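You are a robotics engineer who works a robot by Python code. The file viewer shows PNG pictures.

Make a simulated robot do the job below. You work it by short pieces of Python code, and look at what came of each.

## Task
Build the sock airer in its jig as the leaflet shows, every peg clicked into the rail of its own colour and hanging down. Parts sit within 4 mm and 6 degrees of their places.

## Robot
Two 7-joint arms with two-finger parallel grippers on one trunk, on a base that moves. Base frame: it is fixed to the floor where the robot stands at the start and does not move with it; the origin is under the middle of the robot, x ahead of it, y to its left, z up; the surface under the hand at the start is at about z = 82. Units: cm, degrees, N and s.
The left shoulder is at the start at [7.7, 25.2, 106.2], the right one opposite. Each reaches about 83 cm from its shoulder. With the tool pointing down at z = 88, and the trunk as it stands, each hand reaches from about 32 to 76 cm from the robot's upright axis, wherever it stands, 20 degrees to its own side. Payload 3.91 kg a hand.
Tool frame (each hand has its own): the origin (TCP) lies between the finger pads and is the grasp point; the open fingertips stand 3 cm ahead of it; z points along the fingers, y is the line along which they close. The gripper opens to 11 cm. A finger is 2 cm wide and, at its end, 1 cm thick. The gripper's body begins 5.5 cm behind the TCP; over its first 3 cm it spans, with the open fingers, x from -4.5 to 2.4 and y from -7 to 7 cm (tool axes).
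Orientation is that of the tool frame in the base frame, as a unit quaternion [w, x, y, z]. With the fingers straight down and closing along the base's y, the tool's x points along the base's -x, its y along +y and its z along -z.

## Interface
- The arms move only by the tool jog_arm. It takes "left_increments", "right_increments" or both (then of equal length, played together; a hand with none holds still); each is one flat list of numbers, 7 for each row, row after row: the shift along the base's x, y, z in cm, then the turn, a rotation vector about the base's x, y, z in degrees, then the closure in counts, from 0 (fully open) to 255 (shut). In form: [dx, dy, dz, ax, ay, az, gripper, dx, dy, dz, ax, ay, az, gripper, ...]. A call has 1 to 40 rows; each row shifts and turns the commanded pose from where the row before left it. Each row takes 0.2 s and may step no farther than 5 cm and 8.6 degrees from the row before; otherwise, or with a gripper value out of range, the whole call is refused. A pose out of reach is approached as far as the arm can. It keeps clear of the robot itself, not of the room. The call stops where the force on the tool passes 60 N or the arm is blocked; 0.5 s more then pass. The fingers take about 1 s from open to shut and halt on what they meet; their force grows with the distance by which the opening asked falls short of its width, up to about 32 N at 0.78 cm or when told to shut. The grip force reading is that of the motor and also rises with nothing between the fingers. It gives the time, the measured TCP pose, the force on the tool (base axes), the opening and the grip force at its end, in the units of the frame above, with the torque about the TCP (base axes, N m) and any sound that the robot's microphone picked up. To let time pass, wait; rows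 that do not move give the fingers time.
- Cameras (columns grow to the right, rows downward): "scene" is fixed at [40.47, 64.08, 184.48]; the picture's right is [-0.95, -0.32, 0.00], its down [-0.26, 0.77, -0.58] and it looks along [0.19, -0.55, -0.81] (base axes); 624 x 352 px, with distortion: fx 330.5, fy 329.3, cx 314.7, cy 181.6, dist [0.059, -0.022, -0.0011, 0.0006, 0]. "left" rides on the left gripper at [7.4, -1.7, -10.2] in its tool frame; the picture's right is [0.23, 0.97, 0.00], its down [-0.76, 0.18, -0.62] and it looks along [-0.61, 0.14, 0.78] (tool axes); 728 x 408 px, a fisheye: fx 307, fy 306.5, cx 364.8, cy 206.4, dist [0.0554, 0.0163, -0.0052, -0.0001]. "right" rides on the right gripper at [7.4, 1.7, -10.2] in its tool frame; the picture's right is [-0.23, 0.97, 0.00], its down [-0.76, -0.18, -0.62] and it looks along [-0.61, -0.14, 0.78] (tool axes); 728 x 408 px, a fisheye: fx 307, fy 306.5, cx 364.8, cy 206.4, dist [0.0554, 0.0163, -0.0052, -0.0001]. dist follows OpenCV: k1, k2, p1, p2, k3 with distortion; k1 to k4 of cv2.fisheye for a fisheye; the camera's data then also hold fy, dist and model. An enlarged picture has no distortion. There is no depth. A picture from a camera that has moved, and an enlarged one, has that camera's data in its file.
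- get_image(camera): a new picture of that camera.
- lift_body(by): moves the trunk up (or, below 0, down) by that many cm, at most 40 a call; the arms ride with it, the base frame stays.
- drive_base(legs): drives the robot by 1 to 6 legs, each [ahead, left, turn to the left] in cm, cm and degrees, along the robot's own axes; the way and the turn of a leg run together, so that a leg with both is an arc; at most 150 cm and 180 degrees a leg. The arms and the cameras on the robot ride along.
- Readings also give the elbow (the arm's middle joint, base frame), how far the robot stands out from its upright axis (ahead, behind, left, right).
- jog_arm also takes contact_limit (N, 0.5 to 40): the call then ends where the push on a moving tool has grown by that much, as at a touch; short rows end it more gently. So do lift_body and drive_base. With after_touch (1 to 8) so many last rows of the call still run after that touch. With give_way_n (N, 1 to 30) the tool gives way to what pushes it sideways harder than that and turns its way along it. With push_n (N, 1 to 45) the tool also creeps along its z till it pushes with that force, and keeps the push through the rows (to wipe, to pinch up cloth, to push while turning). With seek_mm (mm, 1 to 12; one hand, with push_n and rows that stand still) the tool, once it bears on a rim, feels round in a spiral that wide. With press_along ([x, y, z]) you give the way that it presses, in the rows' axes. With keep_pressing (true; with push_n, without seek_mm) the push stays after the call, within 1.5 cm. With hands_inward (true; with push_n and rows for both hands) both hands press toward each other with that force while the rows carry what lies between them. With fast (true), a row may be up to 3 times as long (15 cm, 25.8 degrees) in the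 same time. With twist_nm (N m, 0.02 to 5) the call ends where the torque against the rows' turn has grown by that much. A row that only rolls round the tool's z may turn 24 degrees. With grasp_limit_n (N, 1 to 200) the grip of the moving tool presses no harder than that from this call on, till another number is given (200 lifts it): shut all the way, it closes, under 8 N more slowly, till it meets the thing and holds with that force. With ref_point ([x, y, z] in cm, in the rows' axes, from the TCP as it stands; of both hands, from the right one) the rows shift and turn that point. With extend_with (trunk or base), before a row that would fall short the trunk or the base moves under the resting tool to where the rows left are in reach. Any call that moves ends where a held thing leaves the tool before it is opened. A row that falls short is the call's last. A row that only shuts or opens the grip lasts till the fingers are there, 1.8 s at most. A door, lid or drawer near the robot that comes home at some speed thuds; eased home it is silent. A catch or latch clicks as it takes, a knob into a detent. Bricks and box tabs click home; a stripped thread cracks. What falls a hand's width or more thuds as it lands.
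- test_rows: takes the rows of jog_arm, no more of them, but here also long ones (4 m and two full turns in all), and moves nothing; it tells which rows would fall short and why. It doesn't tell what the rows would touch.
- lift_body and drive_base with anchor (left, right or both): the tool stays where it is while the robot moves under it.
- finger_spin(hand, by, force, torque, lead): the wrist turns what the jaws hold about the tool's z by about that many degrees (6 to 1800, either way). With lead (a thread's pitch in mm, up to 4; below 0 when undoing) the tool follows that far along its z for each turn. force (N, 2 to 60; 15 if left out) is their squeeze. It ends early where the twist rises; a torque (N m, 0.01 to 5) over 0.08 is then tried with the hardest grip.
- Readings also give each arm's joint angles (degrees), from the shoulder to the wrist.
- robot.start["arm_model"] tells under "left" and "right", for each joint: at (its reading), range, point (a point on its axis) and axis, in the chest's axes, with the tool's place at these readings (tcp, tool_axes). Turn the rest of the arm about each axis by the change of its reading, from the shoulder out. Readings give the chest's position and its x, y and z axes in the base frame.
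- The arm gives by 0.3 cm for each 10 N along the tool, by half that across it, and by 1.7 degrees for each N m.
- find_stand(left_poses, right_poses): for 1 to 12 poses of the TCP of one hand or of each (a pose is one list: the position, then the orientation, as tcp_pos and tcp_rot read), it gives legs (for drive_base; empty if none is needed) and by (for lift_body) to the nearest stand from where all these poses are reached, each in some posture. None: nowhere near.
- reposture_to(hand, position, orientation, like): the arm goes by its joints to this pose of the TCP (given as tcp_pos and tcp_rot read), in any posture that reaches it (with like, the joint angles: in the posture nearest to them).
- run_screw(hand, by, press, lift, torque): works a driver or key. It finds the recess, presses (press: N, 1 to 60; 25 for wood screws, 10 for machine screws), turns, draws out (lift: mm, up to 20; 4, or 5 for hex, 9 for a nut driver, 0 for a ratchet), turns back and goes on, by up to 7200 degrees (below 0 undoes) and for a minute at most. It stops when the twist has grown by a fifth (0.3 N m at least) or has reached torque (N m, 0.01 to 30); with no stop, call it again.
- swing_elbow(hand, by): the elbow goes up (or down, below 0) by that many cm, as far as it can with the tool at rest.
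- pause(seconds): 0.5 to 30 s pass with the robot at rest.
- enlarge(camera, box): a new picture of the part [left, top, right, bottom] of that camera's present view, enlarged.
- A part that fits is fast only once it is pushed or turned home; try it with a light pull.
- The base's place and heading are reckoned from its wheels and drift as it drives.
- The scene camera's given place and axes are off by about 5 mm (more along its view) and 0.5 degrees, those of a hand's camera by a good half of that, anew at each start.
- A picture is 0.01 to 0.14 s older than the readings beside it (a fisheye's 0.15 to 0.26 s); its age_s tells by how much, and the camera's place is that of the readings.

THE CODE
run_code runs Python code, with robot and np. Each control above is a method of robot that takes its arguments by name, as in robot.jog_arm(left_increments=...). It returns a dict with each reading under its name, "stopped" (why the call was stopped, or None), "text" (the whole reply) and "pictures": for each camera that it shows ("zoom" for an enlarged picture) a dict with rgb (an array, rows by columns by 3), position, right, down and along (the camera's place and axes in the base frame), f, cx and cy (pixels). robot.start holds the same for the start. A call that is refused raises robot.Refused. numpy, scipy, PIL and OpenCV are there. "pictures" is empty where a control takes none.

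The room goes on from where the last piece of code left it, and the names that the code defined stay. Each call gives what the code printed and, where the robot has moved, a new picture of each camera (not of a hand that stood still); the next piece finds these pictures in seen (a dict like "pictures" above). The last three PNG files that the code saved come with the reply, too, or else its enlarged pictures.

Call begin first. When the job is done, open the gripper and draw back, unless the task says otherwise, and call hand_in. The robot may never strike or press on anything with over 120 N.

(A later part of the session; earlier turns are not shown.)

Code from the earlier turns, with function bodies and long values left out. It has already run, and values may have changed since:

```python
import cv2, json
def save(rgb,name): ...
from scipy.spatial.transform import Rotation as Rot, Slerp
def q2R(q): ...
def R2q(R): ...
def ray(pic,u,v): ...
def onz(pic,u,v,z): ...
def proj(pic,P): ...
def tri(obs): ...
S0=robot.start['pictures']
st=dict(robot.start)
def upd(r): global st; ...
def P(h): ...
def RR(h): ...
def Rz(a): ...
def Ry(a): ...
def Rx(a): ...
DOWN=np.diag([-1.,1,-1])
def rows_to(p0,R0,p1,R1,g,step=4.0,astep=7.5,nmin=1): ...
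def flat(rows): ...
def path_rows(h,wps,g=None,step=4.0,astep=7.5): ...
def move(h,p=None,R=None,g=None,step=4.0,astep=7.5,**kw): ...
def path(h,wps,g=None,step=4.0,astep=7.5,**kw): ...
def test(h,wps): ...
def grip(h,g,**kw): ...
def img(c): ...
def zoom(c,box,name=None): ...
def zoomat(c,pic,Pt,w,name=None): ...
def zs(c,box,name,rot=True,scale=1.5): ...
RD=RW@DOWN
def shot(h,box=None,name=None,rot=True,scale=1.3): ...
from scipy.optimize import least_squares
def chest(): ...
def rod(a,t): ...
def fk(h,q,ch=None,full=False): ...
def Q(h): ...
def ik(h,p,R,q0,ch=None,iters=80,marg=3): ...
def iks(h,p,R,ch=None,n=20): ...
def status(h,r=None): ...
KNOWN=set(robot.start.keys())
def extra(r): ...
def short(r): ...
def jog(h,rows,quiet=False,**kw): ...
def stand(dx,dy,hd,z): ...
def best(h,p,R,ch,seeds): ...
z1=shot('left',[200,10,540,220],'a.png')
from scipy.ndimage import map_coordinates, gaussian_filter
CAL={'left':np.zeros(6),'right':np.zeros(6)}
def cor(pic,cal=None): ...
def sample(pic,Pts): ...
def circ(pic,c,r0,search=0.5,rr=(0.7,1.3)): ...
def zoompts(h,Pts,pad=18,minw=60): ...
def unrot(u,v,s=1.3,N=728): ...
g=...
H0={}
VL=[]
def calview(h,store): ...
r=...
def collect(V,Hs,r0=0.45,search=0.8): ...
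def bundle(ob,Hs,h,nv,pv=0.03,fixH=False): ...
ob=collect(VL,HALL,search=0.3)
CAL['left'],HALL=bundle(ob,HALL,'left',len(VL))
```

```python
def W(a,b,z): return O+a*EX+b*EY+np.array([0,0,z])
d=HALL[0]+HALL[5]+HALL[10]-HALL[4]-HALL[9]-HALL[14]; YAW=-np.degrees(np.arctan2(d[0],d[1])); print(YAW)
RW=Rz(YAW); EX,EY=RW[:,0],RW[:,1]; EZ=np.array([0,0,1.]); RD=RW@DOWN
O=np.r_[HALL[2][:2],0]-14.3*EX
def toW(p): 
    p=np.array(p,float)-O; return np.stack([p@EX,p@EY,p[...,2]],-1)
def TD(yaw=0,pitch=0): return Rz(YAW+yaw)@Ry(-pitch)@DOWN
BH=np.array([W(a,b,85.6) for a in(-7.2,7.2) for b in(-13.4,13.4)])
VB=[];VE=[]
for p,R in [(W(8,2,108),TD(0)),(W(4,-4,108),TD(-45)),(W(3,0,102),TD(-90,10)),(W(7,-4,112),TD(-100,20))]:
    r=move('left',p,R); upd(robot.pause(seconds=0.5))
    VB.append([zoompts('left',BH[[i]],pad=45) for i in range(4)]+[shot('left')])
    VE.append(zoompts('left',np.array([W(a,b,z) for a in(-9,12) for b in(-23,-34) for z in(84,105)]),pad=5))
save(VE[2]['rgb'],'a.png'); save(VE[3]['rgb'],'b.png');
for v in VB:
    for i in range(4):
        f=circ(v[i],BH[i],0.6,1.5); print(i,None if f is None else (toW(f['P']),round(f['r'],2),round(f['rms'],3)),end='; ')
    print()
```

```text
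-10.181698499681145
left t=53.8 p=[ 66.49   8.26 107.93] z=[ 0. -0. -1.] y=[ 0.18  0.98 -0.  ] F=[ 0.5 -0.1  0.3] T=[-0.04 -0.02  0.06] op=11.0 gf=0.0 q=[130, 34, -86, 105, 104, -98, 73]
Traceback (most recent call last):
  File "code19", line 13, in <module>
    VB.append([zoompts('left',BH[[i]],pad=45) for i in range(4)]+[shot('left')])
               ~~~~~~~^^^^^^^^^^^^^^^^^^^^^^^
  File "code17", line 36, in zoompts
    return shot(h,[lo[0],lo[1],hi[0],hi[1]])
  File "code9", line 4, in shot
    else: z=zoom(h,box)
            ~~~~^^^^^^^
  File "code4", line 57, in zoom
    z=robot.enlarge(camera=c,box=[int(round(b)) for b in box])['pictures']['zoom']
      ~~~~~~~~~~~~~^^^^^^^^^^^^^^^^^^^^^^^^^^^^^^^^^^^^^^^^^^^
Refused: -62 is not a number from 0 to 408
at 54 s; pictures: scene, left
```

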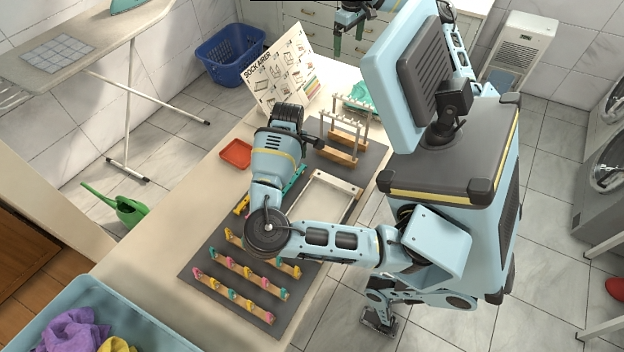

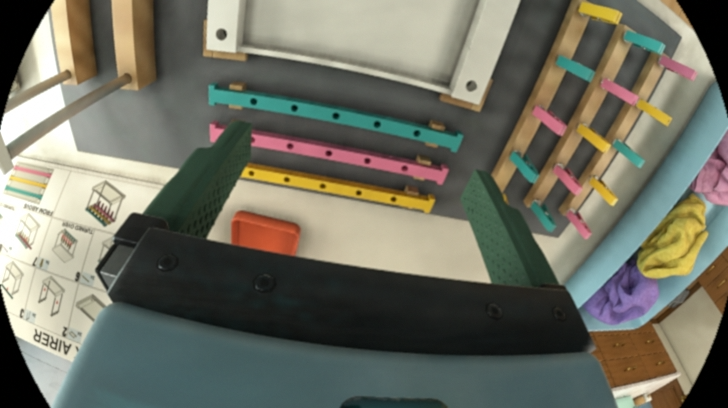

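```python
def zoompts(h,Pts,pad=18,minw=60,name=None,rot=True,scale=1.0):
    f=shot(h); uv=proj(cor(f),Pts); uv=np.clip(uv,[0,0],[727,407]); lo=uv.min(0)-pad; hi=uv.max(0)+pad
    c=(lo+hi)/2; w=np.maximum(hi-lo,minw); lo=np.maximum(c-w/2,0); hi=np.minimum(c+w/2,[727,407])
    return shot(h,[lo[0],lo[1],hi[0],hi[1]],name,rot,scale)
VB=[];VE=[]
for p,R in [(W(0,6,108),TD(0)),(W(0,4,104),TD(-60)),(W(2,0,102),TD(-90,10)),(W(7,-4,112),TD(-110,10))]:
    r=move('left',p,R); upd(robot.pause(seconds=0.5))
    VB.append([zoompts('left',BH[[i]],pad=45) for i in range(4)]+[shot('left')])
    VE.append(zoompts('left',np.array([W(a,b,z) for a in(-9,12) for b in(-23,-34) for z in(84,105)]),pad=5))
save(VE[2]['rgb'],'a.png'); save(VE[3]['rgb'],'b.png');
for v in VB:
    for i in range(4):
        f=circ(v[i],BH[i],0.6,1.5); print(i,None if f is None else (toW(f['P']),round(f['r'],2),round(f['rms'],3)),end='; ')
    print()
```

```text
left t=55.5 p=[ 59.03  14.05 107.86] z=[ 0.  0. -1.] y=[0.18 0.98 0.  ] F=[1.3 0.1 0.2] T=[-0.03 -0.02 -0.02] op=11.0 gf=0.1 q=[130, 46, -81, 125, 109, -100, 82]
left t=58.2 p=[ 58.62  11.45 104.15] z=[-0.  0. -1.] y=[ 0.94  0.34 -0.  ] F=[-0.3  0.1  0.2] T=[ 0.03  0.02 -0.02] op=11.0 gf=0.1 q=[123, 41, -78, 126, 103, -100, 26]
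left t=60.0 p=[ 60.01   7.41 102.04] z=[-0.03 -0.17 -0.98] y=[ 0.98 -0.18 -0.  ] F=[-0.8  0.1 -0.4] T=[ 0.02  0.   -0.06] op=11.0 gf=0.1 q=[116, 39, -75, 122, 98, -92, -6]
left t=61.6 p=[ 64.29   2.57 111.67] z=[-0.09 -0.15 -0.99] y=[ 0.86 -0.5   0.  ] F=[ 0.3  0.  -0.9] T=[0.   0.01 0.02] op=11.0 gf=0.1 q=[124, 26, -70, 100, 106, -103, -32]
0 None; 1 (array([-7.37, 13.53, 85.6 ]), np.float64(0.65), np.float64(0.004)); 2 (array([  7.27, -13.87,  85.6 ]), np.float64(0.66), np.float64(0.004)); 3 (array([ 7.24, 13.55, 85.6 ]), np.float64(0.65), np.float64(0.003)); 
0 (array([ -8.43, -14.14,  85.6 ]), np.float64(0.6), np.float64(0.078)); 1 None; 2 (array([  7.12, -13.83,  85.6 ]), np.float64(0.66), np.float64(0.005)); 3 (array([ 7.12, 13.53, 85.6 ]), np.float64(0.65), np.float64(0.003)); 
0 (array([ -7.6 , -13.95,  85.6 ]), np.float64(0.67), np.float64(0.005)); 1 None; 2 (array([  7.06, -13.94,  85.6 ]), np.float64(0.67), np.float64(0.006)); 3 None; 
0 (array([ -7.44, -13.72,  85.6 ]), np.float64(0.66), np.float64(0.004)); 1 None; 2 (array([  7.11, -13.72,  85.6 ]), np.float64(0.66), np.float64(0.003)); 3 None;
at 62 s; pictures: scene, left, a.png, b.png
```

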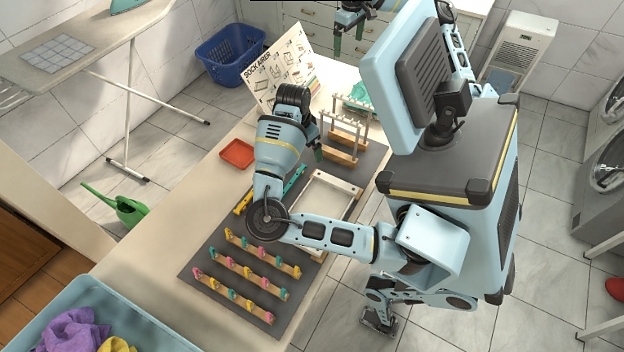

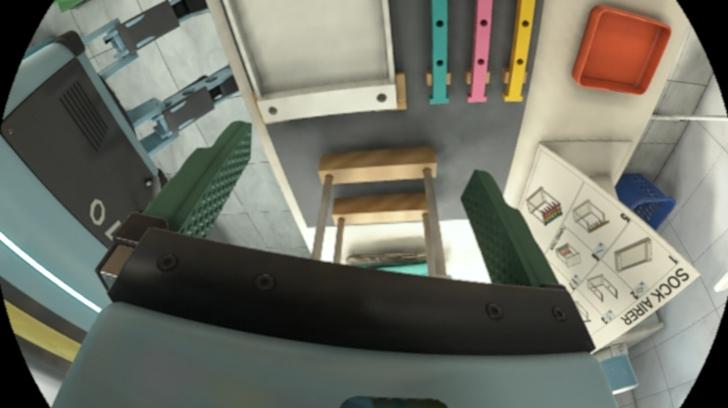

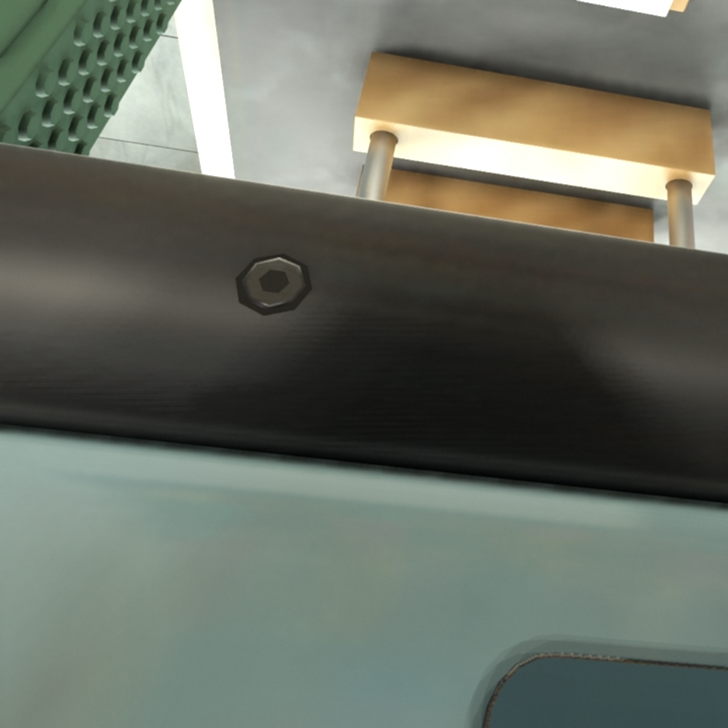

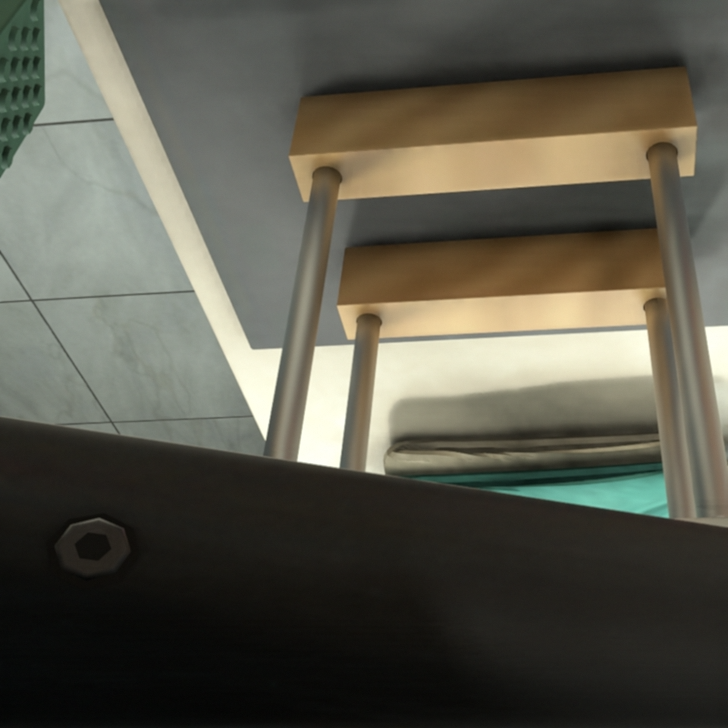

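```python
def baseobs(VB):
    ob=[]
    for vi,v in enumerate(VB):
        for i in range(4):
            f=circ(v[i],BH[i],0.65,1.0)
            if f and f['rms']<0.012: ob.append((vi,v[i],i,f['uv'],f))
    return ob
obB=baseobs(VB)
for i in range(4):
    oo=[(cor(o[1]),*o[3]) for o in obB if o[2]==i]
    if len(oo)>1: Pp,e=tri(oo); print(i,toW(Pp),e)
move('left',W(5,32,108),TD(0))
VR=[];VER=[]
def endshot(): 
    return [zoompts('right',np.array([W(a,b,z) for a in(-9,12) for z in(103,106)]),pad=25) for b in(-23.5,-33.5)]+[shot('right')]
for p,R in [(W(-1,-28,118),TD(0)),(W(4,-22,114),TD(0,-8))]:
    move('right',p,R); upd(robot.pause(seconds=0.5)); VER.append(endshot())
save(VER[0][0]['rgb'],'a.png'); save(VER[0][1]['rgb'],'b.png'); save(VER[1][0]['rgb'],'c.png')
```

```text
0 [ -7.43 -13.65  85.85] [0.1, 0.1]
2 [  7.07 -13.65  85.86] [0.09, 0.05, 0.09, 0.09]
3 [ 7.05 13.48 85.88] [0.05, 0.05]
left t=65.6 p=[ 68.5   38.26 108.03] z=[-0.   -0.01 -1.  ] y=[ 0.18  0.98 -0.01] F=[0.1 0.  0.7] T=[-0.02 -0.03 -0.01] op=11.0 gf=0.1 q=[129, 75, -81, 107, 100, -109, 34]
right t=67.1 p=[ 52.3  -19.38 117.82] z=[ 0.  0. -1.] y=[0.18 0.98 0.  ] F=[ 1.1 -0.8 -0.8] T=[0.   0.03 0.02] op=10.99 gf=0.0 q=[153, 42, -89, 116, -54, 101, -102]
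right t=68.7 p=[ 58.03 -14.48 114.24] z=[-0.14  0.02 -0.99] y=[ 0.18  0.98 -0.01] F=[ 0.  -0.2 -0.6] T=[ 0.    0.01 -0.02] op=10.99 gf=0.0 q=[146, 30, -92, 102, -55, 99, -106]
at 69 s; pictures: scene, right, left, a.png, b.png, c.png
```

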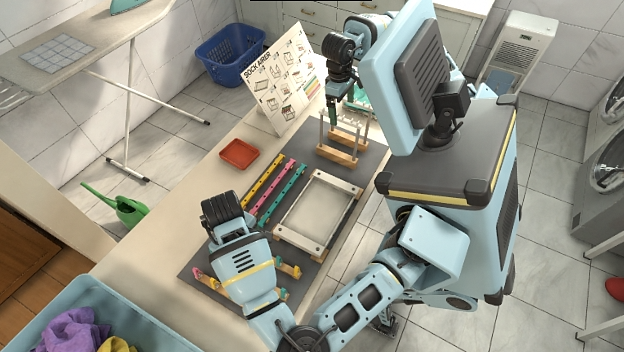

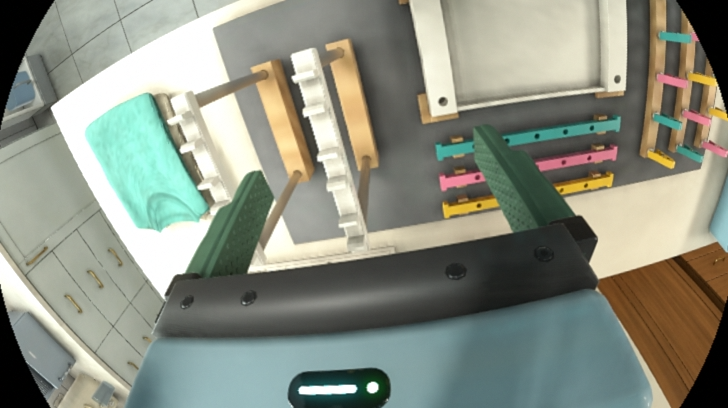

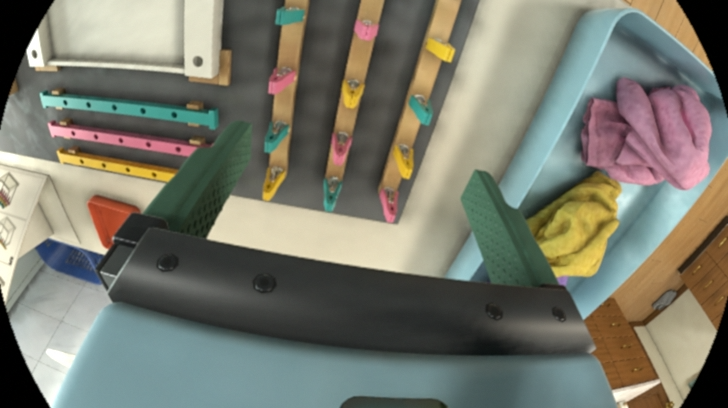

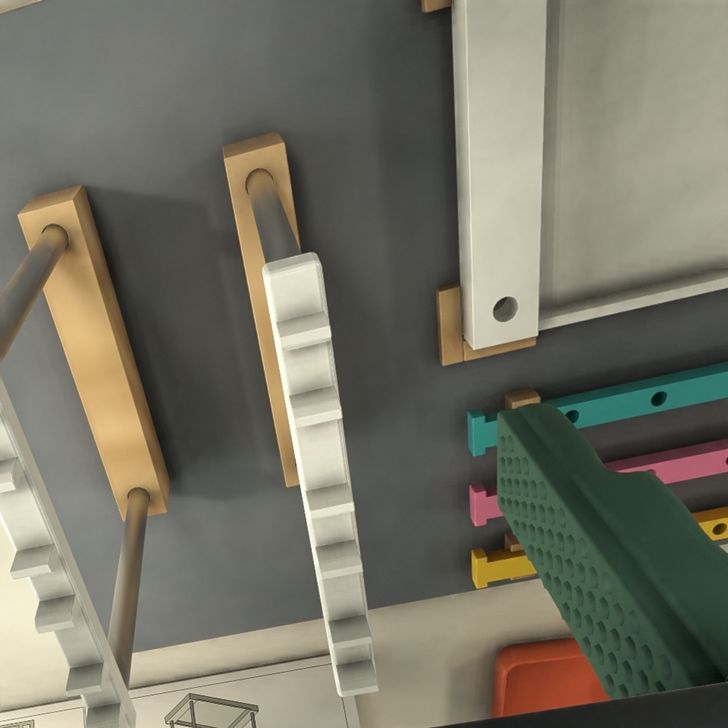

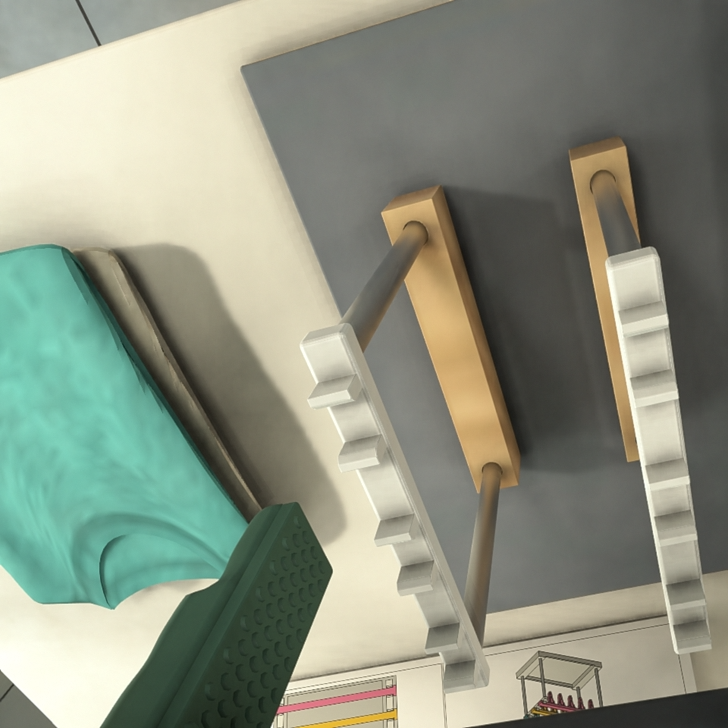

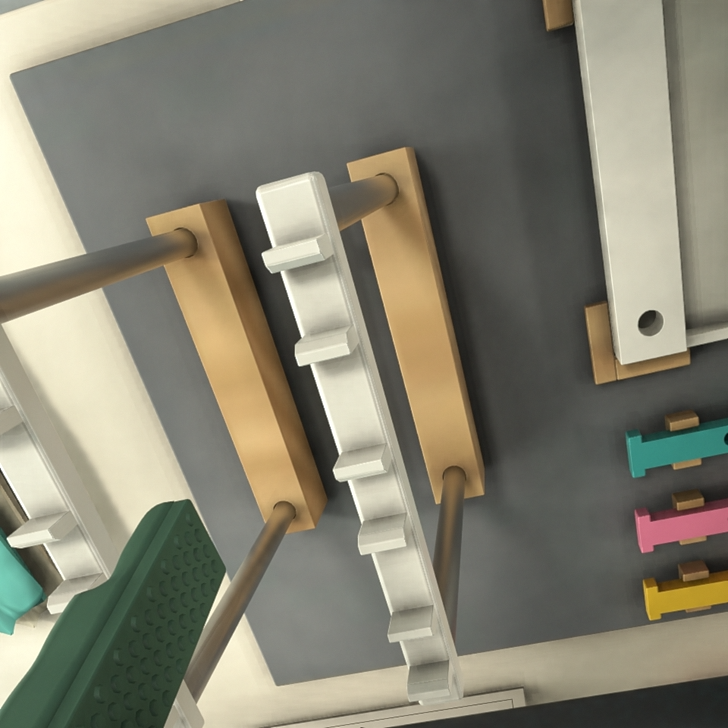

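```python
a0,a1=VER[0][0],VER[1][0]
for n,p0,p1 in [('barNL',(264,265),(257,188)),('barNR',(316,253),(318,172)),('rib1L',(277,338),(262,259)),('holeN',(260,181),(385,189)),('bhole',(505,309),(650,322)),('holeN2',(55,237),(185,242)),('holeF2',(138,497),(285,511))]:
    Pp,e=tri([(a0,*p0),(a1,*p1)]); print(n,toW(Pp),e)
for p,R in [(W(16,-6,112),TD(0)),(W(20,-2,104),TD(0)),(W(20,0,104),TD(45)),(W(18,2,104),TD(90)),(W(18,2,106),TD(120)),(W(20,2,104),TD(80,-15)),(W(20,0,104),TD(0,18)),(W(20,-2,105),TD(-50)),(W(19,-3,105),TD(-90))]:
    r=move('right',p,R)
    calview('right',VR)
    if short(r): break
save(VR[-1][0]['rgb'][::4,::4],'a.png')
```

```text
barNL [ -2.41 -25.81 104.95] [0.02, 0.02]
barNR [ -2.37 -24.31 104.72] [0.03, 0.03]
rib1L [ -0.94 -25.81 106.56] [0.01, 0.01]
holeN [ -1.34 -24.99  86.71] [0.01, 0.01]
bhole [  7.38 -13.65  86.04] [0.03, 0.03]
holeN2 [ -1.31 -35.    86.8 ] [0.04, 0.04]
holeF2 [ 13.04 -34.95  87.09] [0.06, 0.06]
right t=71.4 p=[ 72.58  -1.18 112.08] z=[ 0.  0. -1.] y=[0.18 0.98 0.  ] F=[0.5 0.2 0.6] T=[-0.03  0.01  0.01] op=10.99 gf=0.0 q=[140, -2, -96, 59, -66, 96, -118]
right t=74.3 p=[ 76.79   1.94 104.63] z=[-0. -0. -1.] y=[ 0.18  0.98 -0.  ] F=[1.1 0.  0.3] T=[ 0.    0.   -0.02] op=10.99 gf=0.0 q=[126, -13, -84, 41, -87, 99, -125]
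   >> right hand out of reach, approached as far as the arm can: row 3 (row 3: the arm would meet the robot's body; short by 1.1 cm and 0.0 degrees)
at 75 s; pictures: scene, right, a.png
```

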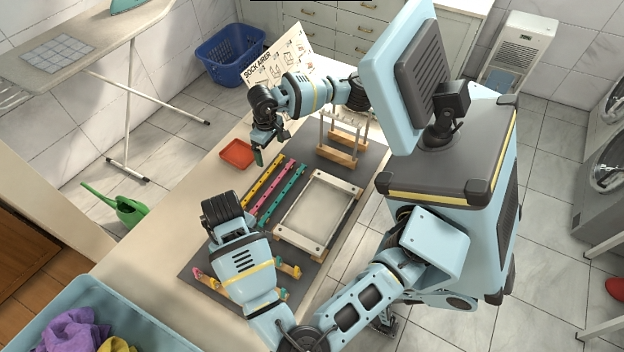

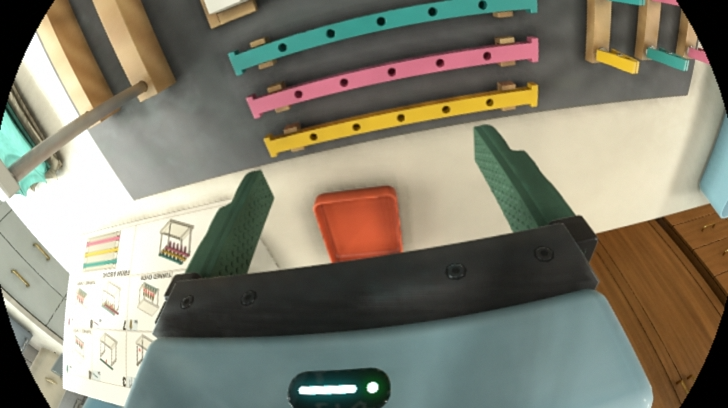

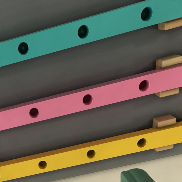

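```python
print(toW(st['right_elbow']),toW(fk('right',Q('right'),full=True)[2][5]))
for p,R in [(W(13,-5,105),TD(0)),(W(14,-5,106),TD(45)),(W(14,-5,106),TD(90)),(W(14,-5,106),TD(125)),(W(14,-4,106),TD(80,15)),(W(14,-4,105),TD(0,18)),(W(14,-4,107),TD(-50)),(W(14,-4,108),TD(-90))]:
    r=move('right',p,R,quiet=True); print(toW(P('right')),toW(st['right_elbow']),Q('right'))
    calview('right',VR)
    if short(r): break
ob=collect(VR,HALL,0.43,0.6); print(len(ob),[sum(o[0]==i for o in ob) for i in range(len(VR))])
CAL['right'],HR=bundle(ob,HALL,'right',len(VR)); print((HR-HALL).mean(0))
save(np.zeros((8,8,3)),'a.png')
```

```text
[ -0.33 -25.84 118.75] [ 19.48  -2.39 123.64]
[ 13.05  -5.14 105.1 ] [  1.36 -33.4  119.62] [ 126.9    0.   -85.4   71.8  -82.1   97.5 -106.8]
[ 14.09  -4.99 106.15] [  1.07 -32.49 119.44] [ 126.5   -1.4  -83.    67.3  -83.2   99.8 -154.8]
   >> right hand out of reach, approached as far as the arm can: row 4 (row 4: joint 7 at its end (1 is at the shoulder); short by 0.1 cm and 6.0 degrees)
[ 14.14  -5.07 106.11] [  1.27 -32.38 118.81] [ 123.3   -1.5  -79.7   67.7  -87.2  101.6 -172.5]
88 [18, 15, 17, 18, 20]
cal [ 0.41 -0.02  0.02  0.11  0.34 -0.15] z 84.64591574767958 rms 0.003356544957582413
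[[ 0.02  0.01  0.01  0.04 -0.09  0.06]
 [-0.01 -0.02  0.06 -0.08 -0.01 -0.05]
 [-0.    0.01 -0.09  0.09  0.08 -0.02]
 [-0.   -0.02 -0.02 -0.11  0.04 -0.05]
 [ 0.    0.01  0.01  0.04 -0.04  0.09]]
[-0.07  0.03 -0.76]
at 80 s; pictures: scene, right, a.png
```

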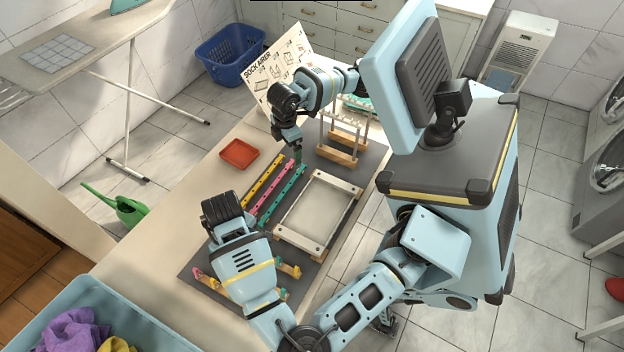

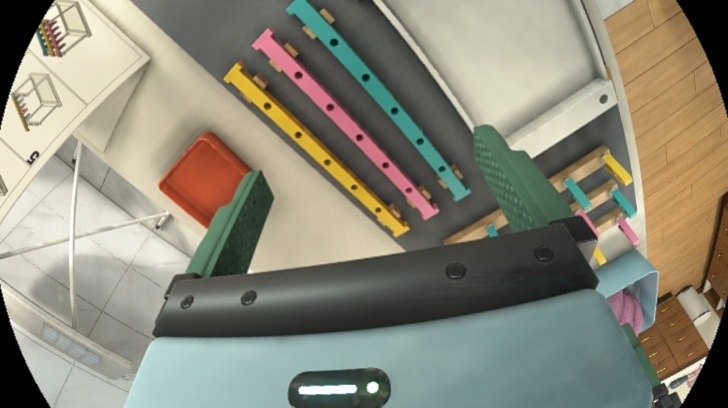

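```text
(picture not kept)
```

```python
for p,R in [(W(13,-4,104),TD(0,20)),(W(16,-4,106),TD(0,-10)),(W(14,-4,107),TD(-50)),(W(14,-3,108),TD(-90)),(W(14,-3,108),TD(-130)),(W(14,-2,108),TD(-90,-18)),(W(14,-3,108),TD(-90,15))]:
    r=move('right',p,R,quiet=True); print(toW(P('right')),toW(st['right_elbow']),Q('right'))
    calview('right',VR)
    if short(r): break
ob=collect(VR,HALL,0.43,0.6); print(len(ob),[sum(o[0]==i for o in ob) for i in range(len(VR))])
CAL['right'],HR=bundle(ob,HALL,'right',len(VR),pv=0.05); print((HR-HALL).mean(0), np.linalg.norm(HR[0]-HR[4]))
save(np.zeros((8,8,3)),'a.png')
```

```text
[ 13.01  -3.88 103.76] [  1.47 -34.28 117.99] [ 123.     1.5  -84.5   86.6 -103.6   94.4  -95.7]
[ 15.81  -4.   106.06] [  0.36 -27.67 118.75] [ 124.6  -10.   -80.4   45.9  -81.2  106.6 -121.1]
[ 14.27  -4.12 106.97] [  0.78 -31.23 120.23] [126.8  -3.4 -82.4  64.6 -83.8 100.6 -60. ]
[ 13.79  -2.93 107.86] [  0.77 -30.15 121.01] [128.5  -5.4 -82.9  62.3 -82.2 100.7 -20.5]
[ 14.01  -2.86 108.19] [  0.43 -30.26 121.34] [130.1  -5.3 -84.8  61.7 -80.   99.6  19.4]
[ 14.11  -2.27 108.01] [  1.25 -35.46 118.31] [123.3   3.3 -77.1  72.9 -81.6  87.3 -18.4]
   >> right hand out of reach, approached as far as the arm can: row 5 (row 5: the arm would meet the robot's body; short by 0.1 cm and 6.0 degrees)
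[ 13.9   -2.88 107.89] [ -0.66 -26.67 122.13] [130.9 -11.5 -88.3  54.3 -81.3 105.5 -23.5]
198 [18, 15, 17, 18, 19, 16, 17, 17, 16, 14, 18, 13]
cal [ 0.4   0.08 -0.55  0.17  0.28  0.11] z 85.39879352245681 rms 0.006066893479200344
[[ 0.03  0.03  0.    0.02 -0.06  0.05]
 [-0.02 -0.08  0.08 -0.06 -0.02 -0.05]
 [-0.01  0.01 -0.09  0.09  0.02 -0.03]
 [ 0.02 -0.02 -0.04 -0.1  -0.   -0.05]
 [ 0.04  0.05  0.01 -0.   -0.06  0.08]
 [-0.01  0.03 -0.07  0.04  0.02  0.02]
 [-0.03  0.01  0.04  0.    0.02  0.09]
 [-0.03  0.02  0.04  0.02  0.01  0.04]
 [ 0.01 -0.01 -0.12  0.   -0.03 -0.09]
 [ 0.04 -0.01  0.11 -0.01 -0.06 -0.05]
 [-0.01 -0.02  0.01 -0.01  0.02  0.01]
 [-0.01 -0.02 -0.01 -0.05  0.03  0.01]]
[-0.07  0.01 -0.01] 19.188943756936702
at 95 s; pictures: scene, right, a.png
```

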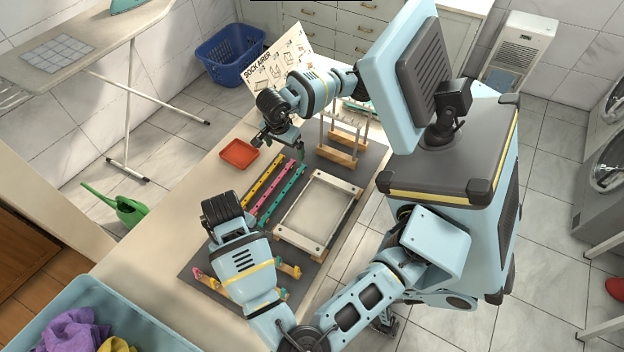

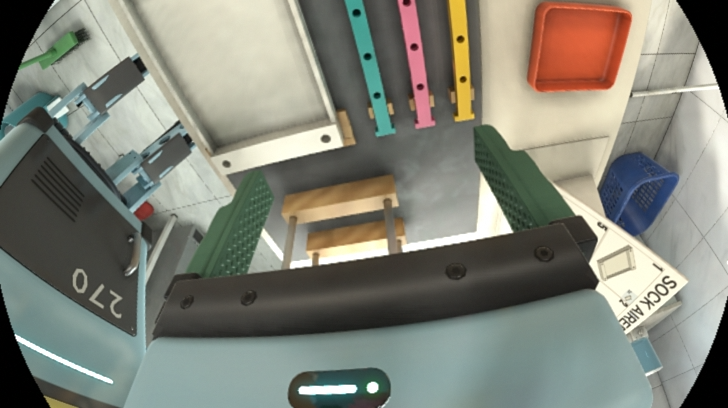

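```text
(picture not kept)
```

```python
def ortho(pic,a0,a1,b0,b1,z,res=0.03,grid=1.0,name=None,marks=()):
    # picture: up = +a, left = +b
    A=np.arange(a1,a0,-res); B=np.arange(b1,b0,-res); AA,BB=np.meshgrid(A,B,indexing='ij')
    Pts=O+AA[...,None]*EX+BB[...,None]*EY+z*EZ
    im=np.clip(sample(cor(pic),Pts),0,255).astype(np.uint8).copy()
    if grid:
        for a in np.arange(np.ceil(a0/grid)*grid,a1,grid):
            y=int(round((a1-a)/res)); cv2.line(im,(0,y),(8,y),(255,0,0),1); cv2.putText(im,'%g'%a,(9,y+4),0,0.35,(255,0,0),1)
            for b in np.arange(np.ceil(b0/grid)*grid,b1,grid): cv2.circle(im,(int(round((b1-b)/res)),y),1,(255,0,0),-1)
        for b in np.arange(np.ceil(b0/grid)*grid,b1,grid):
            x=int(round((b1-b)/res)); cv2.putText(im,'%g'%b,(x-8,12),0,0.35,(255,0,0),1)
    for a,b in marks: cv2.drawMarker(im,(int(round((b1-b)/res)),int(round((a1-a)/res))),(0,0,255),0,12,1)
    if name: save(im,name)
    return im
c0,c1=cor(a0),cor(a1)
for n,p0,p1 in [('barNL',(264,265),(257,188)),('barNR',(316,253),(318,172)),('rib1L',(277,338),(262,259)),('holeN',(260,181),(385,189)),('bhole',(505,309),(650,322)),('holeN2',(55,237),(185,242)),('holeF2',(138,497),(285,511))]:
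    Pp,e=tri([(c0,*p0),(c1,*p1)]); print(n,toW(Pp),e)
path('right',[(W(10,-10,114),TD(-40)),(W(5.6,-25,114),TD(0))]); upd(robot.pause(seconds=0.5))
zA=zoompts('right',np.array([W(a,-25,105) for a in(-3,15)]),pad=25)
move('right',W(5.6,-35,114),TD(0)); upd(robot.pause(seconds=0.5))
zB=zoompts('right',np.array([W(a,-35,105) for a in(-3,15)]),pad=25)
zA2=zoompts('right',np.array([W(a,-25,105) for a in(-3,15)]),pad=25)
ims=[ortho(z,-4,15,b-2.5,b+2.5,105.4,0.025) for z,b in((zA,-25),(zA2,-25),(a0,-25),(zB,-35),(VER[0][1],-35))]
save(np.hstack(ims),'a.png')
```

```text
barNL [ -2.87 -25.83 105.34] [0.05, 0.05]
barNR [ -2.83 -24.33 105.09] [0.0, 0.0]
rib1L [ -1.38 -25.83 106.94] [0.03, 0.03]
holeN [ -1.88 -25.07  86.93] [0.04, 0.04]
bhole [  7.   -13.59  85.96] [0.01, 0.01]
holeN2 [ -1.87 -35.13  87.14] [0.0, 0.0]
holeF2 [ 12.61 -35.13  87.27] [0.01, 0.01]
right t=98.5 p=[ 59.42 -17.79 114.14] z=[ 0.01  0.   -1.  ] y=[0.18 0.98 0.  ] F=[-0.5  0.2  0. ] T=[-0.02  0.03  0.04] op=10.99 gf=0.1 q=[139, 35, -84, 106, -67, 102, -105]
right t=100.2 p=[ 57.39 -27.49 113.96] z=[ 0.   -0.01 -1.  ] y=[ 0.18  0.98 -0.01] F=[-0.3  0.9 -0.1] T=[-0.01  0.01 -0.01] op=10.99 gf=0.0 q=[139, 50, -85, 110, -68, 106, -116]
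at 101 s; pictures: scene, right, a.png
```

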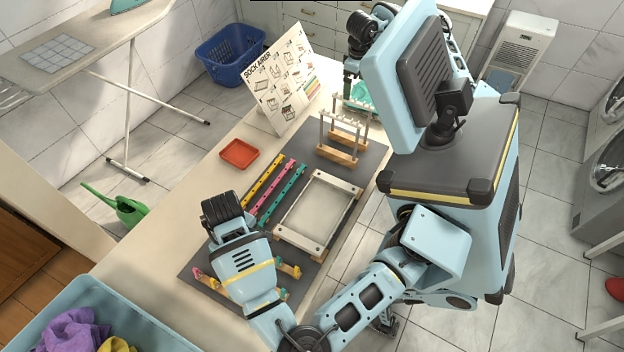

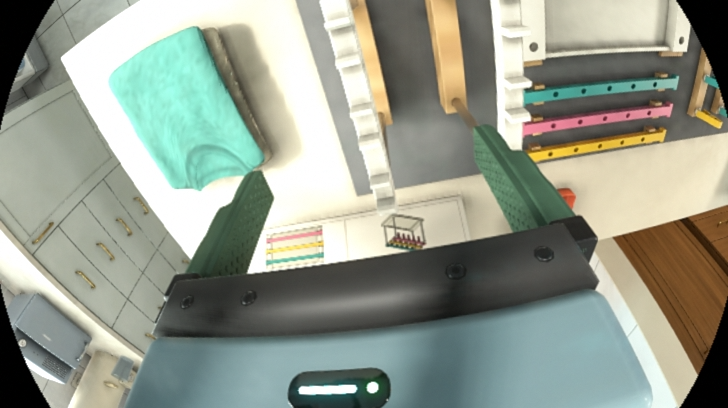

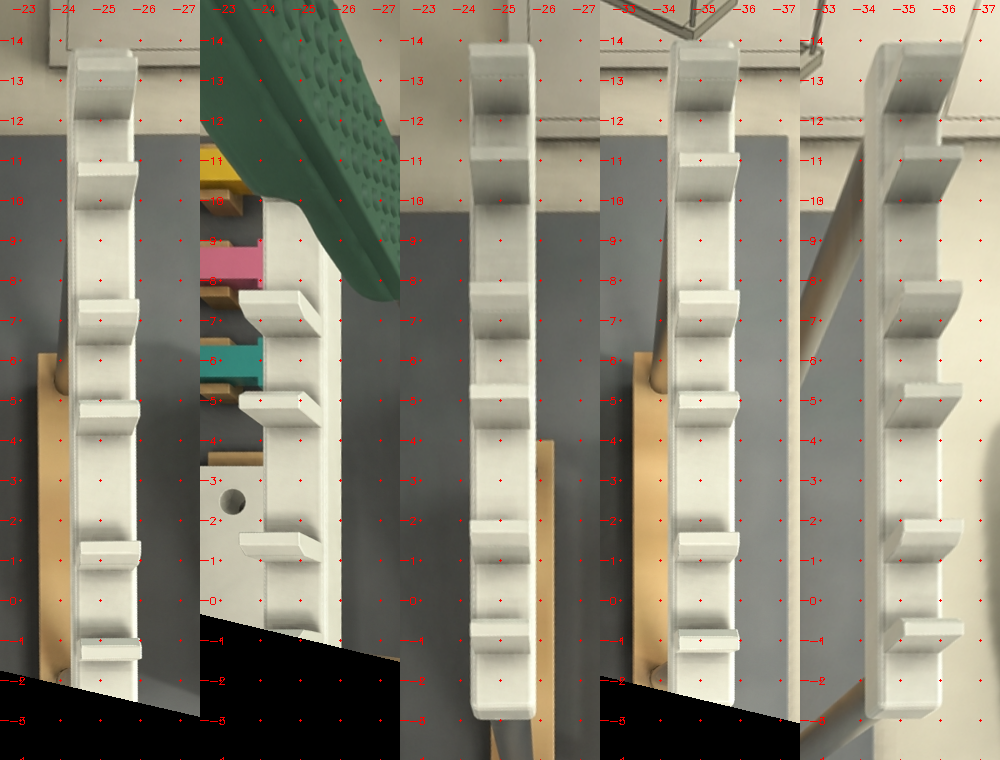

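```python
def perr(h,p,R): return toW(P(h))-toW(p), Rot.from_matrix(RR(h)@R.T).as_rotvec(degrees=True)
tp=W(5.4,-35.1,112)
for i in range(5):
    move('right',tp,TD(0),quiet=True); e=perr('right',tp,TD(0)); upd(robot.pause(seconds=0.5)); print(e,perr('right',tp,TD(0)),np.array(st['chest position']))
for i in range(3):
    jog('right',[[0,0,1,0,0,0,0]],quiet=True); e=perr('right',tp,TD(0))[0]
    jog('right',[[0,0,-1,0,0,0,0]],quiet=True); print(e,perr('right',tp,TD(0)))
for g in (100,160):
    grip('right',g)
```

```text
(array([-0.08, -0.13, -0.02]), array([0.35, 0.08, 0.31])) (array([-0.07, -0.12, -0.05]), array([0.24, 0.09, 0.31])) [ 23.24   2.67 114.16]
(array([-0.  , -0.11,  0.  ]), array([ 0.25,  0.21, -0.26])) (array([-0.  , -0.11, -0.01]), array([ 0.25,  0.21, -0.14])) [ 23.24   2.67 114.16]
(array([-0.06,  0.07,  0.08]), array([-0.23,  0.02, -0.14])) (array([-0.07,  0.09,  0.09]), array([-0.23,  0.02, -0.14])) [ 23.24   2.67 114.16]
(array([-0.02,  0.01, -0.18]), array([-0.23,  0.02, -0.14])) (array([-0.01,  0.  , -0.18]), array([-0.23,  0.02, -0.14])) [ 23.24   2.67 114.16]
(array([-0.08, -0.06,  0.02]), array([ 0.44, -0.27,  0.31])) (array([-0.08, -0.05,  0.01]), array([ 0.44, -0.27,  0.31])) [ 23.24   2.66 114.16]
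[-0.05  0.16  1.12] (array([-0.04,  0.06,  0.11]), array([ 0.44, -0.27,  0.31]))
[0.06 0.18 1.26] (array([0.13, 0.16, 0.15]), array([ 0.44, -0.27,  0.43]))
[0.09 0.13 1.13] (array([ 0.08, -0.02,  0.3 ]), array([ 0.44, -0.27,  0.31]))
right t=110.3 p=[ 57.26 -27.73 112.29] z=[ 0.    0.01 -1.  ] y=[0.17 0.99 0.01] F=[-0.3 -0.2  0. ] T=[-0.04 -0.01  0.  ] op=6.64 gf=0.0 q=[138, 52, -85, 112, -69, 104, -116]
   >> left_mean force: [-0.09, -0.01, -0.01]
   >> right_mean force: [-0.06, 0.08, -0.07]
right t=110.9 p=[ 57.26 -27.73 112.29] z=[ 0.    0.01 -1.  ] y=[0.17 0.99 0.01] F=[-0.1  0.5  0. ] T=[ 0.    0.03 -0.01] op=4.15 gf=0.1 q=[138, 52, -85, 112, -69, 104, -116]
   >> left_mean force: [-0.11, 0.29, 0.08]
   >> right_mean force: [-0.33, -0.06, 0.19]
at 111 s; pictures: scene, right
```

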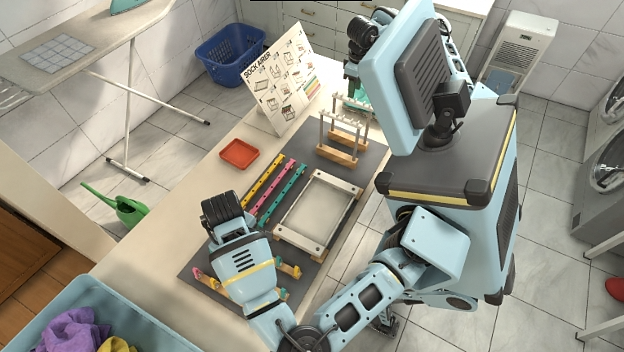

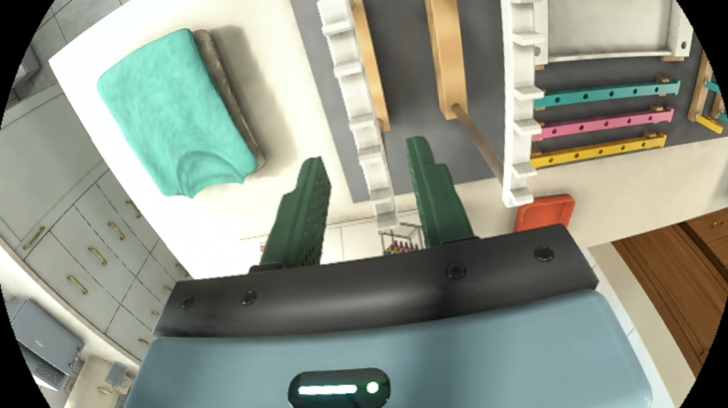

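```python
KNOWN|={'left_mean force','right_mean force'}
print(np.array([v[0]['tR'].T@(v[0]['position']-v[0]['tp']) for v in VL]).round(3).tolist())
def localize(h,zs_,Hs,r0=0.43,search=0.5):
    # true camera pose from the known holes: returns shift and turn to add to the read pose
    ob=collect([zs_],Hs,r0,search)
    def res(x):
        out=[]
        for vi,z,j,uv,f in ob:
            pc=cor(z); D=Rot.from_rotvec(x[3:],degrees=True).as_matrix()
            pc['position']=z['tp']+x[:3]+D@(pc['position']-z['tp'])
            for k in('right','down','along'): pc[k]=D@pc[k]
            out.append((proj(pc,Hs[j])[0]-uv)*np.linalg.norm(Hs[j]-pc['position'])/pc['f']/0.006)
        return np.r_[np.concatenate(out),x[:3]/0.15,x[3:]/0.3]
    f=least_squares(res,np.zeros(6),loss='soft_l1'); return f.x,len(ob)
move('left',W(17,0,98),TD(0),quiet=True)
for i in range(7):
    upd(robot.pause(seconds=0.5)); V=[]; calview('left',V); x,n=localize('left',V[0],HALL)
    print(perr('left',W(17,0,98),TD(0)),'true',toW(P('left')+x[:3])-[17,0,98],x[3:]+perr('left',W(17,0,98),TD(0))[1],n)
    d=np.array([[0,0,1],[1,0,0],[0,1,0]][i%3])*2.0
    jog('left',[list(d)+[0,0,2,0]],quiet=True); jog('left',[list(-d)+[0,0,-2,0]],quiet=True)
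save(np.zeros((8,8,3)),'a.png')
```

```text
[[7.307, -1.727, -10.282], [7.386, -1.658, -10.368], [7.413, -1.642, -10.361], [7.392, -1.773, -10.138], [7.292, -1.689, -10.264], [7.29, -1.719, -10.353], [7.377, -1.746, -10.272], [7.255, -1.851, -10.319], [7.53, -1.745, -10.2]]
(array([ 0.1 ,  0.1 , -0.14]), array([ 0.21, -0.25, -0.14])) true [ 0.05  0.04 -0.19] [ 0.32 -0.29 -0.14] 17
(array([ 0.4 ,  0.01, -0.07]), array([ 0.09, -0.24, -0.03])) true [ 0.39 -0.09  0.  ] [ 0.18 -0.31 -0.04] 17
(array([ 0.29, -0.13,  0.04]), array([ 0.22, -0.13, -0.26])) true [ 0.25 -0.15  0.06] [ 0.21 -0.18 -0.22] 17
(array([ 0.23, -0.01,  0.15]), array([ 0.23, -0.02, -0.14])) true [ 0.29 -0.08  0.25] [ 0.32 -0.1  -0.26] 17
(array([ 0.08,  0.08, -0.08]), array([ 0.33, -0.14, -0.26])) true [ 0.09  0.04 -0.07] [ 0.41 -0.12 -0.26] 17
(array([ 0.08, -0.05, -0.08]), array([ 0.23, -0.02,  0.2 ])) true [0.06 0.04 0.12] [ 0.17 -0.08  0.21] 17
(array([-0.14, -0.11,  0.11]), array([ 0.23, -0.02,  0.08])) true [-0.2  -0.21  0.14] [ 0.14 -0.14  0.06] 17
at 129 s; pictures: scene, left, a.png
```

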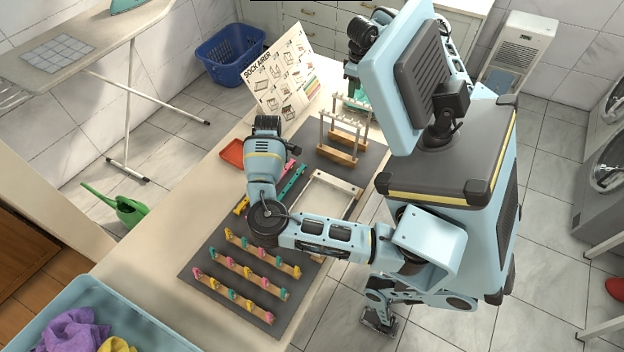

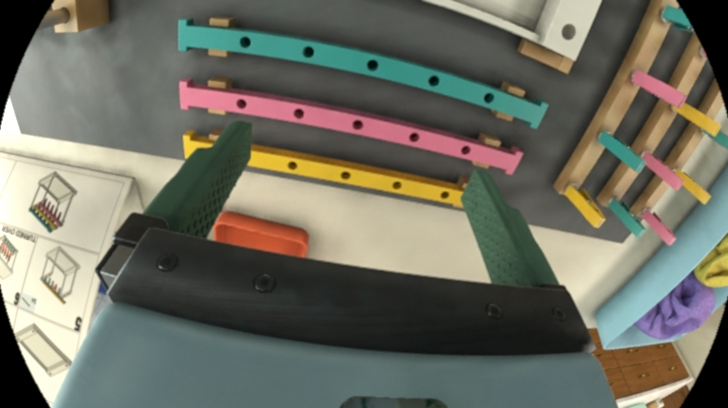

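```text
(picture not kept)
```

```python
def camtool(V):
    o=np.mean([v[0]['tR'].T@(v[0]['position']-v[0]['tp']) for v in V],0); return o
print(camtool(VL),camtool(VR))
CAMO={'left':np.array([7.36,-1.72,-10.26]),'right':np.array([7.36,1.72,-10.26])}
def camR(pic): return np.stack([pic['right'],pic['down'],pic['along']],1)
CAMR={'left':DOWN.T@camR(S0['left']),'right':DOWN.T@camR(S0['right'])}
# the two mounts mirror each other: average them
M=np.diag([1,-1,1.]); Mc=np.diag([-1,1,1.])
fl=shot('left'); print(fl['tR'].T@camR(fl), CAMR['left'], M@CAMR['right']@Mc)
def campose(h,f=None):
    f=f or shot(h); R=camR(f)@CAMR[h].T; return np.array(f['position'])-R@CAMO[h],R
tp=W(17,0,98)
for i in range(7):
    upd(robot.pause(seconds=0.5)); V=[]; calview('left',V); x,n=localize('left',V[0],HALL)
    pc,Rc=campose('left')
    print('read',toW(P('left'))-[17,0,98],'cam',toW(pc)-[17,0,98],'true',toW(pc+x[:3])-[17,0,98],'fk',toW(fk('left',Q('left'))[0])-[17,0,98],'rot',perr('left',tp,TD(0))[1],Rot.from_matrix(Rc@TD(0).T).as_rotvec(degrees=True)+x[3:])
    d=np.array([[0,0,1],[1,0,0],[0,1,0]][i%3])*2.0
    jog('left',[list(d)+[0,0,2,0]],quiet=True); jog('left',[list(-d)+[0,0,-2,0]],quiet=True)
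save(np.zeros((8,8,3)),'a.png')
```

```text
[  7.36  -1.73 -10.28] [  7.39   1.68 -10.31]
[[ 0.23 -0.76 -0.61]
 [ 0.97  0.18  0.14]
 [-0.   -0.63  0.78]] [[ 0.23 -0.76 -0.61]
 [ 0.97  0.18  0.14]
 [ 0.   -0.62  0.78]] [[ 0.23 -0.76 -0.61]
 [ 0.97  0.18  0.14]
 [-0.   -0.62  0.78]]
read [-0.2  -0.1   0.04] cam [-0.19 -0.12  0.13] true [-0.22 -0.13  0.1 ] fk [-0.19 -0.17  0.11] rot [0.24 0.09 0.31] [0.28 0.11 0.22]
read [ 0.06 -0.13 -0.03] cam [-0.04 -0.14 -0.06] true [-0.02 -0.21  0.02] fk [ 0.01 -0.24 -0.02] rot [ 0.22 -0.13  0.2 ] [ 0.28 -0.05  0.19]
read [0.1  0.07 0.06] cam [0.05 0.02 0.07] true [-0.05 -0.02  0.2 ] fk [-0.04 -0.09  0.19] rot [ 0.23 -0.02  0.31] [0.27 0.05 0.11]
read [-0.07  0.12 -0.13] cam [-0.04  0.04 -0.13] true [-0.06  0.01 -0.07] fk [-0.02  0.05 -0.1 ] rot [ 0.22 -0.13  0.08] [ 0.32  0.08 -0.08]
read [ 0.1   0.12 -0.07] cam [-0.04  0.04 -0.09] true [-0.06  0.03 -0.03] fk [-0.05 -0.02 -0.03] rot [ 0.23 -0.02 -0.03] [ 0.28  0.1  -0.03]
read [ 0.07  0.14 -0.22] cam [-0.06  0.05 -0.19] true [ 0.01  0.07 -0.12] fk [ 0.01  0.11 -0.16] rot [ 0.24  0.09 -0.03] [ 0.21  0.09 -0.04]
read [ 0.18  0.25 -0.08] cam [ 0.14  0.14 -0.26] true [ 0.17  0.13 -0.1 ] fk [ 0.17  0.26 -0.14] rot [ 0.11 -0.01 -0.03] [ 0.24  0.12 -0.04]
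at 145 s; pictures: scene, left, a.png
```

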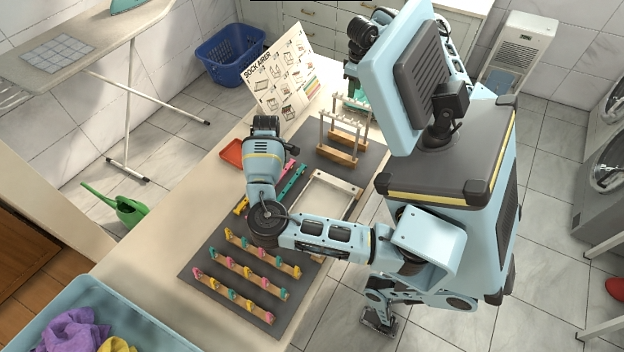

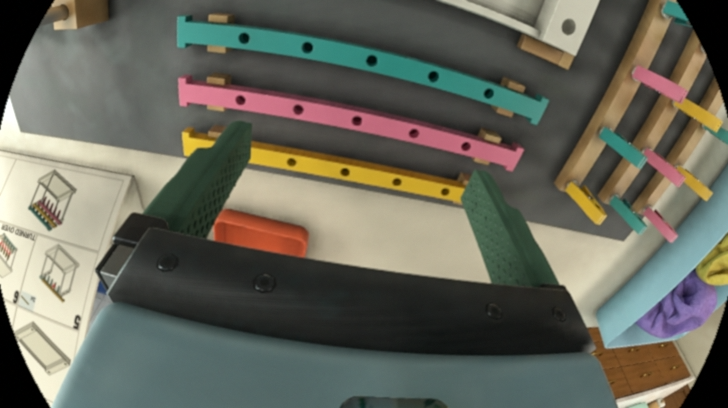

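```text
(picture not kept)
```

```python
def fkerr(h,p,R):
    pp,Rp=fk(h,Q(h)); return toW(pp)-toW(p), Rot.from_matrix(Rp@R.T).as_rotvec(degrees=True)
tp=W(17,0,98)
for i in range(10):
    t2=tp+np.array([0,0,2.0*(i%2)])
    e0=toW(P('left'))-toW(fk('left',Q('left'))[0])
    move('left',t2,TD(0),quiet=True); e1=fkerr('left',t2,TD(0)); upd(robot.pause(seconds=0.5))
    print('read-fk before',e0,'fk err',*e1,'later',*fkerr('left',t2,TD(0)))
```

```text
read-fk before [ 0.04 -0.07  0.03] fk err [-0.03 -0.08  0.15] [ 0.24 -0.08 -0.02] later [-0.05 -0.09  0.13] [ 0.26  0.02 -0.03]
read-fk before [-0.06 -0.03 -0.06] fk err [0.   0.09 0.  ] [-0.36 -0.14  0.  ] later [ 0.02  0.15 -0.  ] [-0.25 -0.19  0.01]
read-fk before [ 0.04  0.04 -0.02] fk err [ 0.05 -0.26  0.1 ] [-0.3  -0.06  0.05] later [-0.02 -0.29  0.11] [-0.29 -0.07 -0.05]
read-fk before [-0.08  0.04 -0.04] fk err [-0.04 -0.01 -0.02] [ 0.24  0.07 -0.1 ] later [ 0.01  0.02 -0.02] [ 0.23  0.09 -0.  ]
read-fk before [-0.07  0.12 -0.13] fk err [ 0.04 -0.04  0.08] [ 0.25  0.01 -0.04] later [ 0.02 -0.05  0.09] [ 0.24 -0.   -0.04]
read-fk before [-0.07  0.13  0.08] fk err [ 0.07 -0.04 -0.05] [-0.2  -0.16  0.03] later [ 0.09 -0.06  0.  ] [-0.29 -0.18  0.02]
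read-fk before [-0.02 -0.04 -0.09] fk err [-0.08  0.11  0.02] [-0.3  -0.08  0.06] later [-0.09  0.11  0.02] [-0.29 -0.08  0.07]
read-fk before [ 0.   -0.13 -0.17] fk err [-0.01  0.11  0.28] [ 0.22  0.02 -0.02] later [0.01 0.13 0.27] [0.21 0.03 0.08]
read-fk before [-0.1  -0.04 -0.05] fk err [ 0.11 -0.11  0.14] [-0.17 -0.02  0.05] later [ 0.11 -0.06  0.19] [-0.27 -0.04  0.04]
read-fk before [ 0.16 -0.15 -0.15] fk err [-0.11 -0.18  0.06] [0.28 0.13 0.  ] later [-0.09 -0.2   0.11] [ 0.18  0.12 -0.  ]
at 156 s; pictures: scene, left
```

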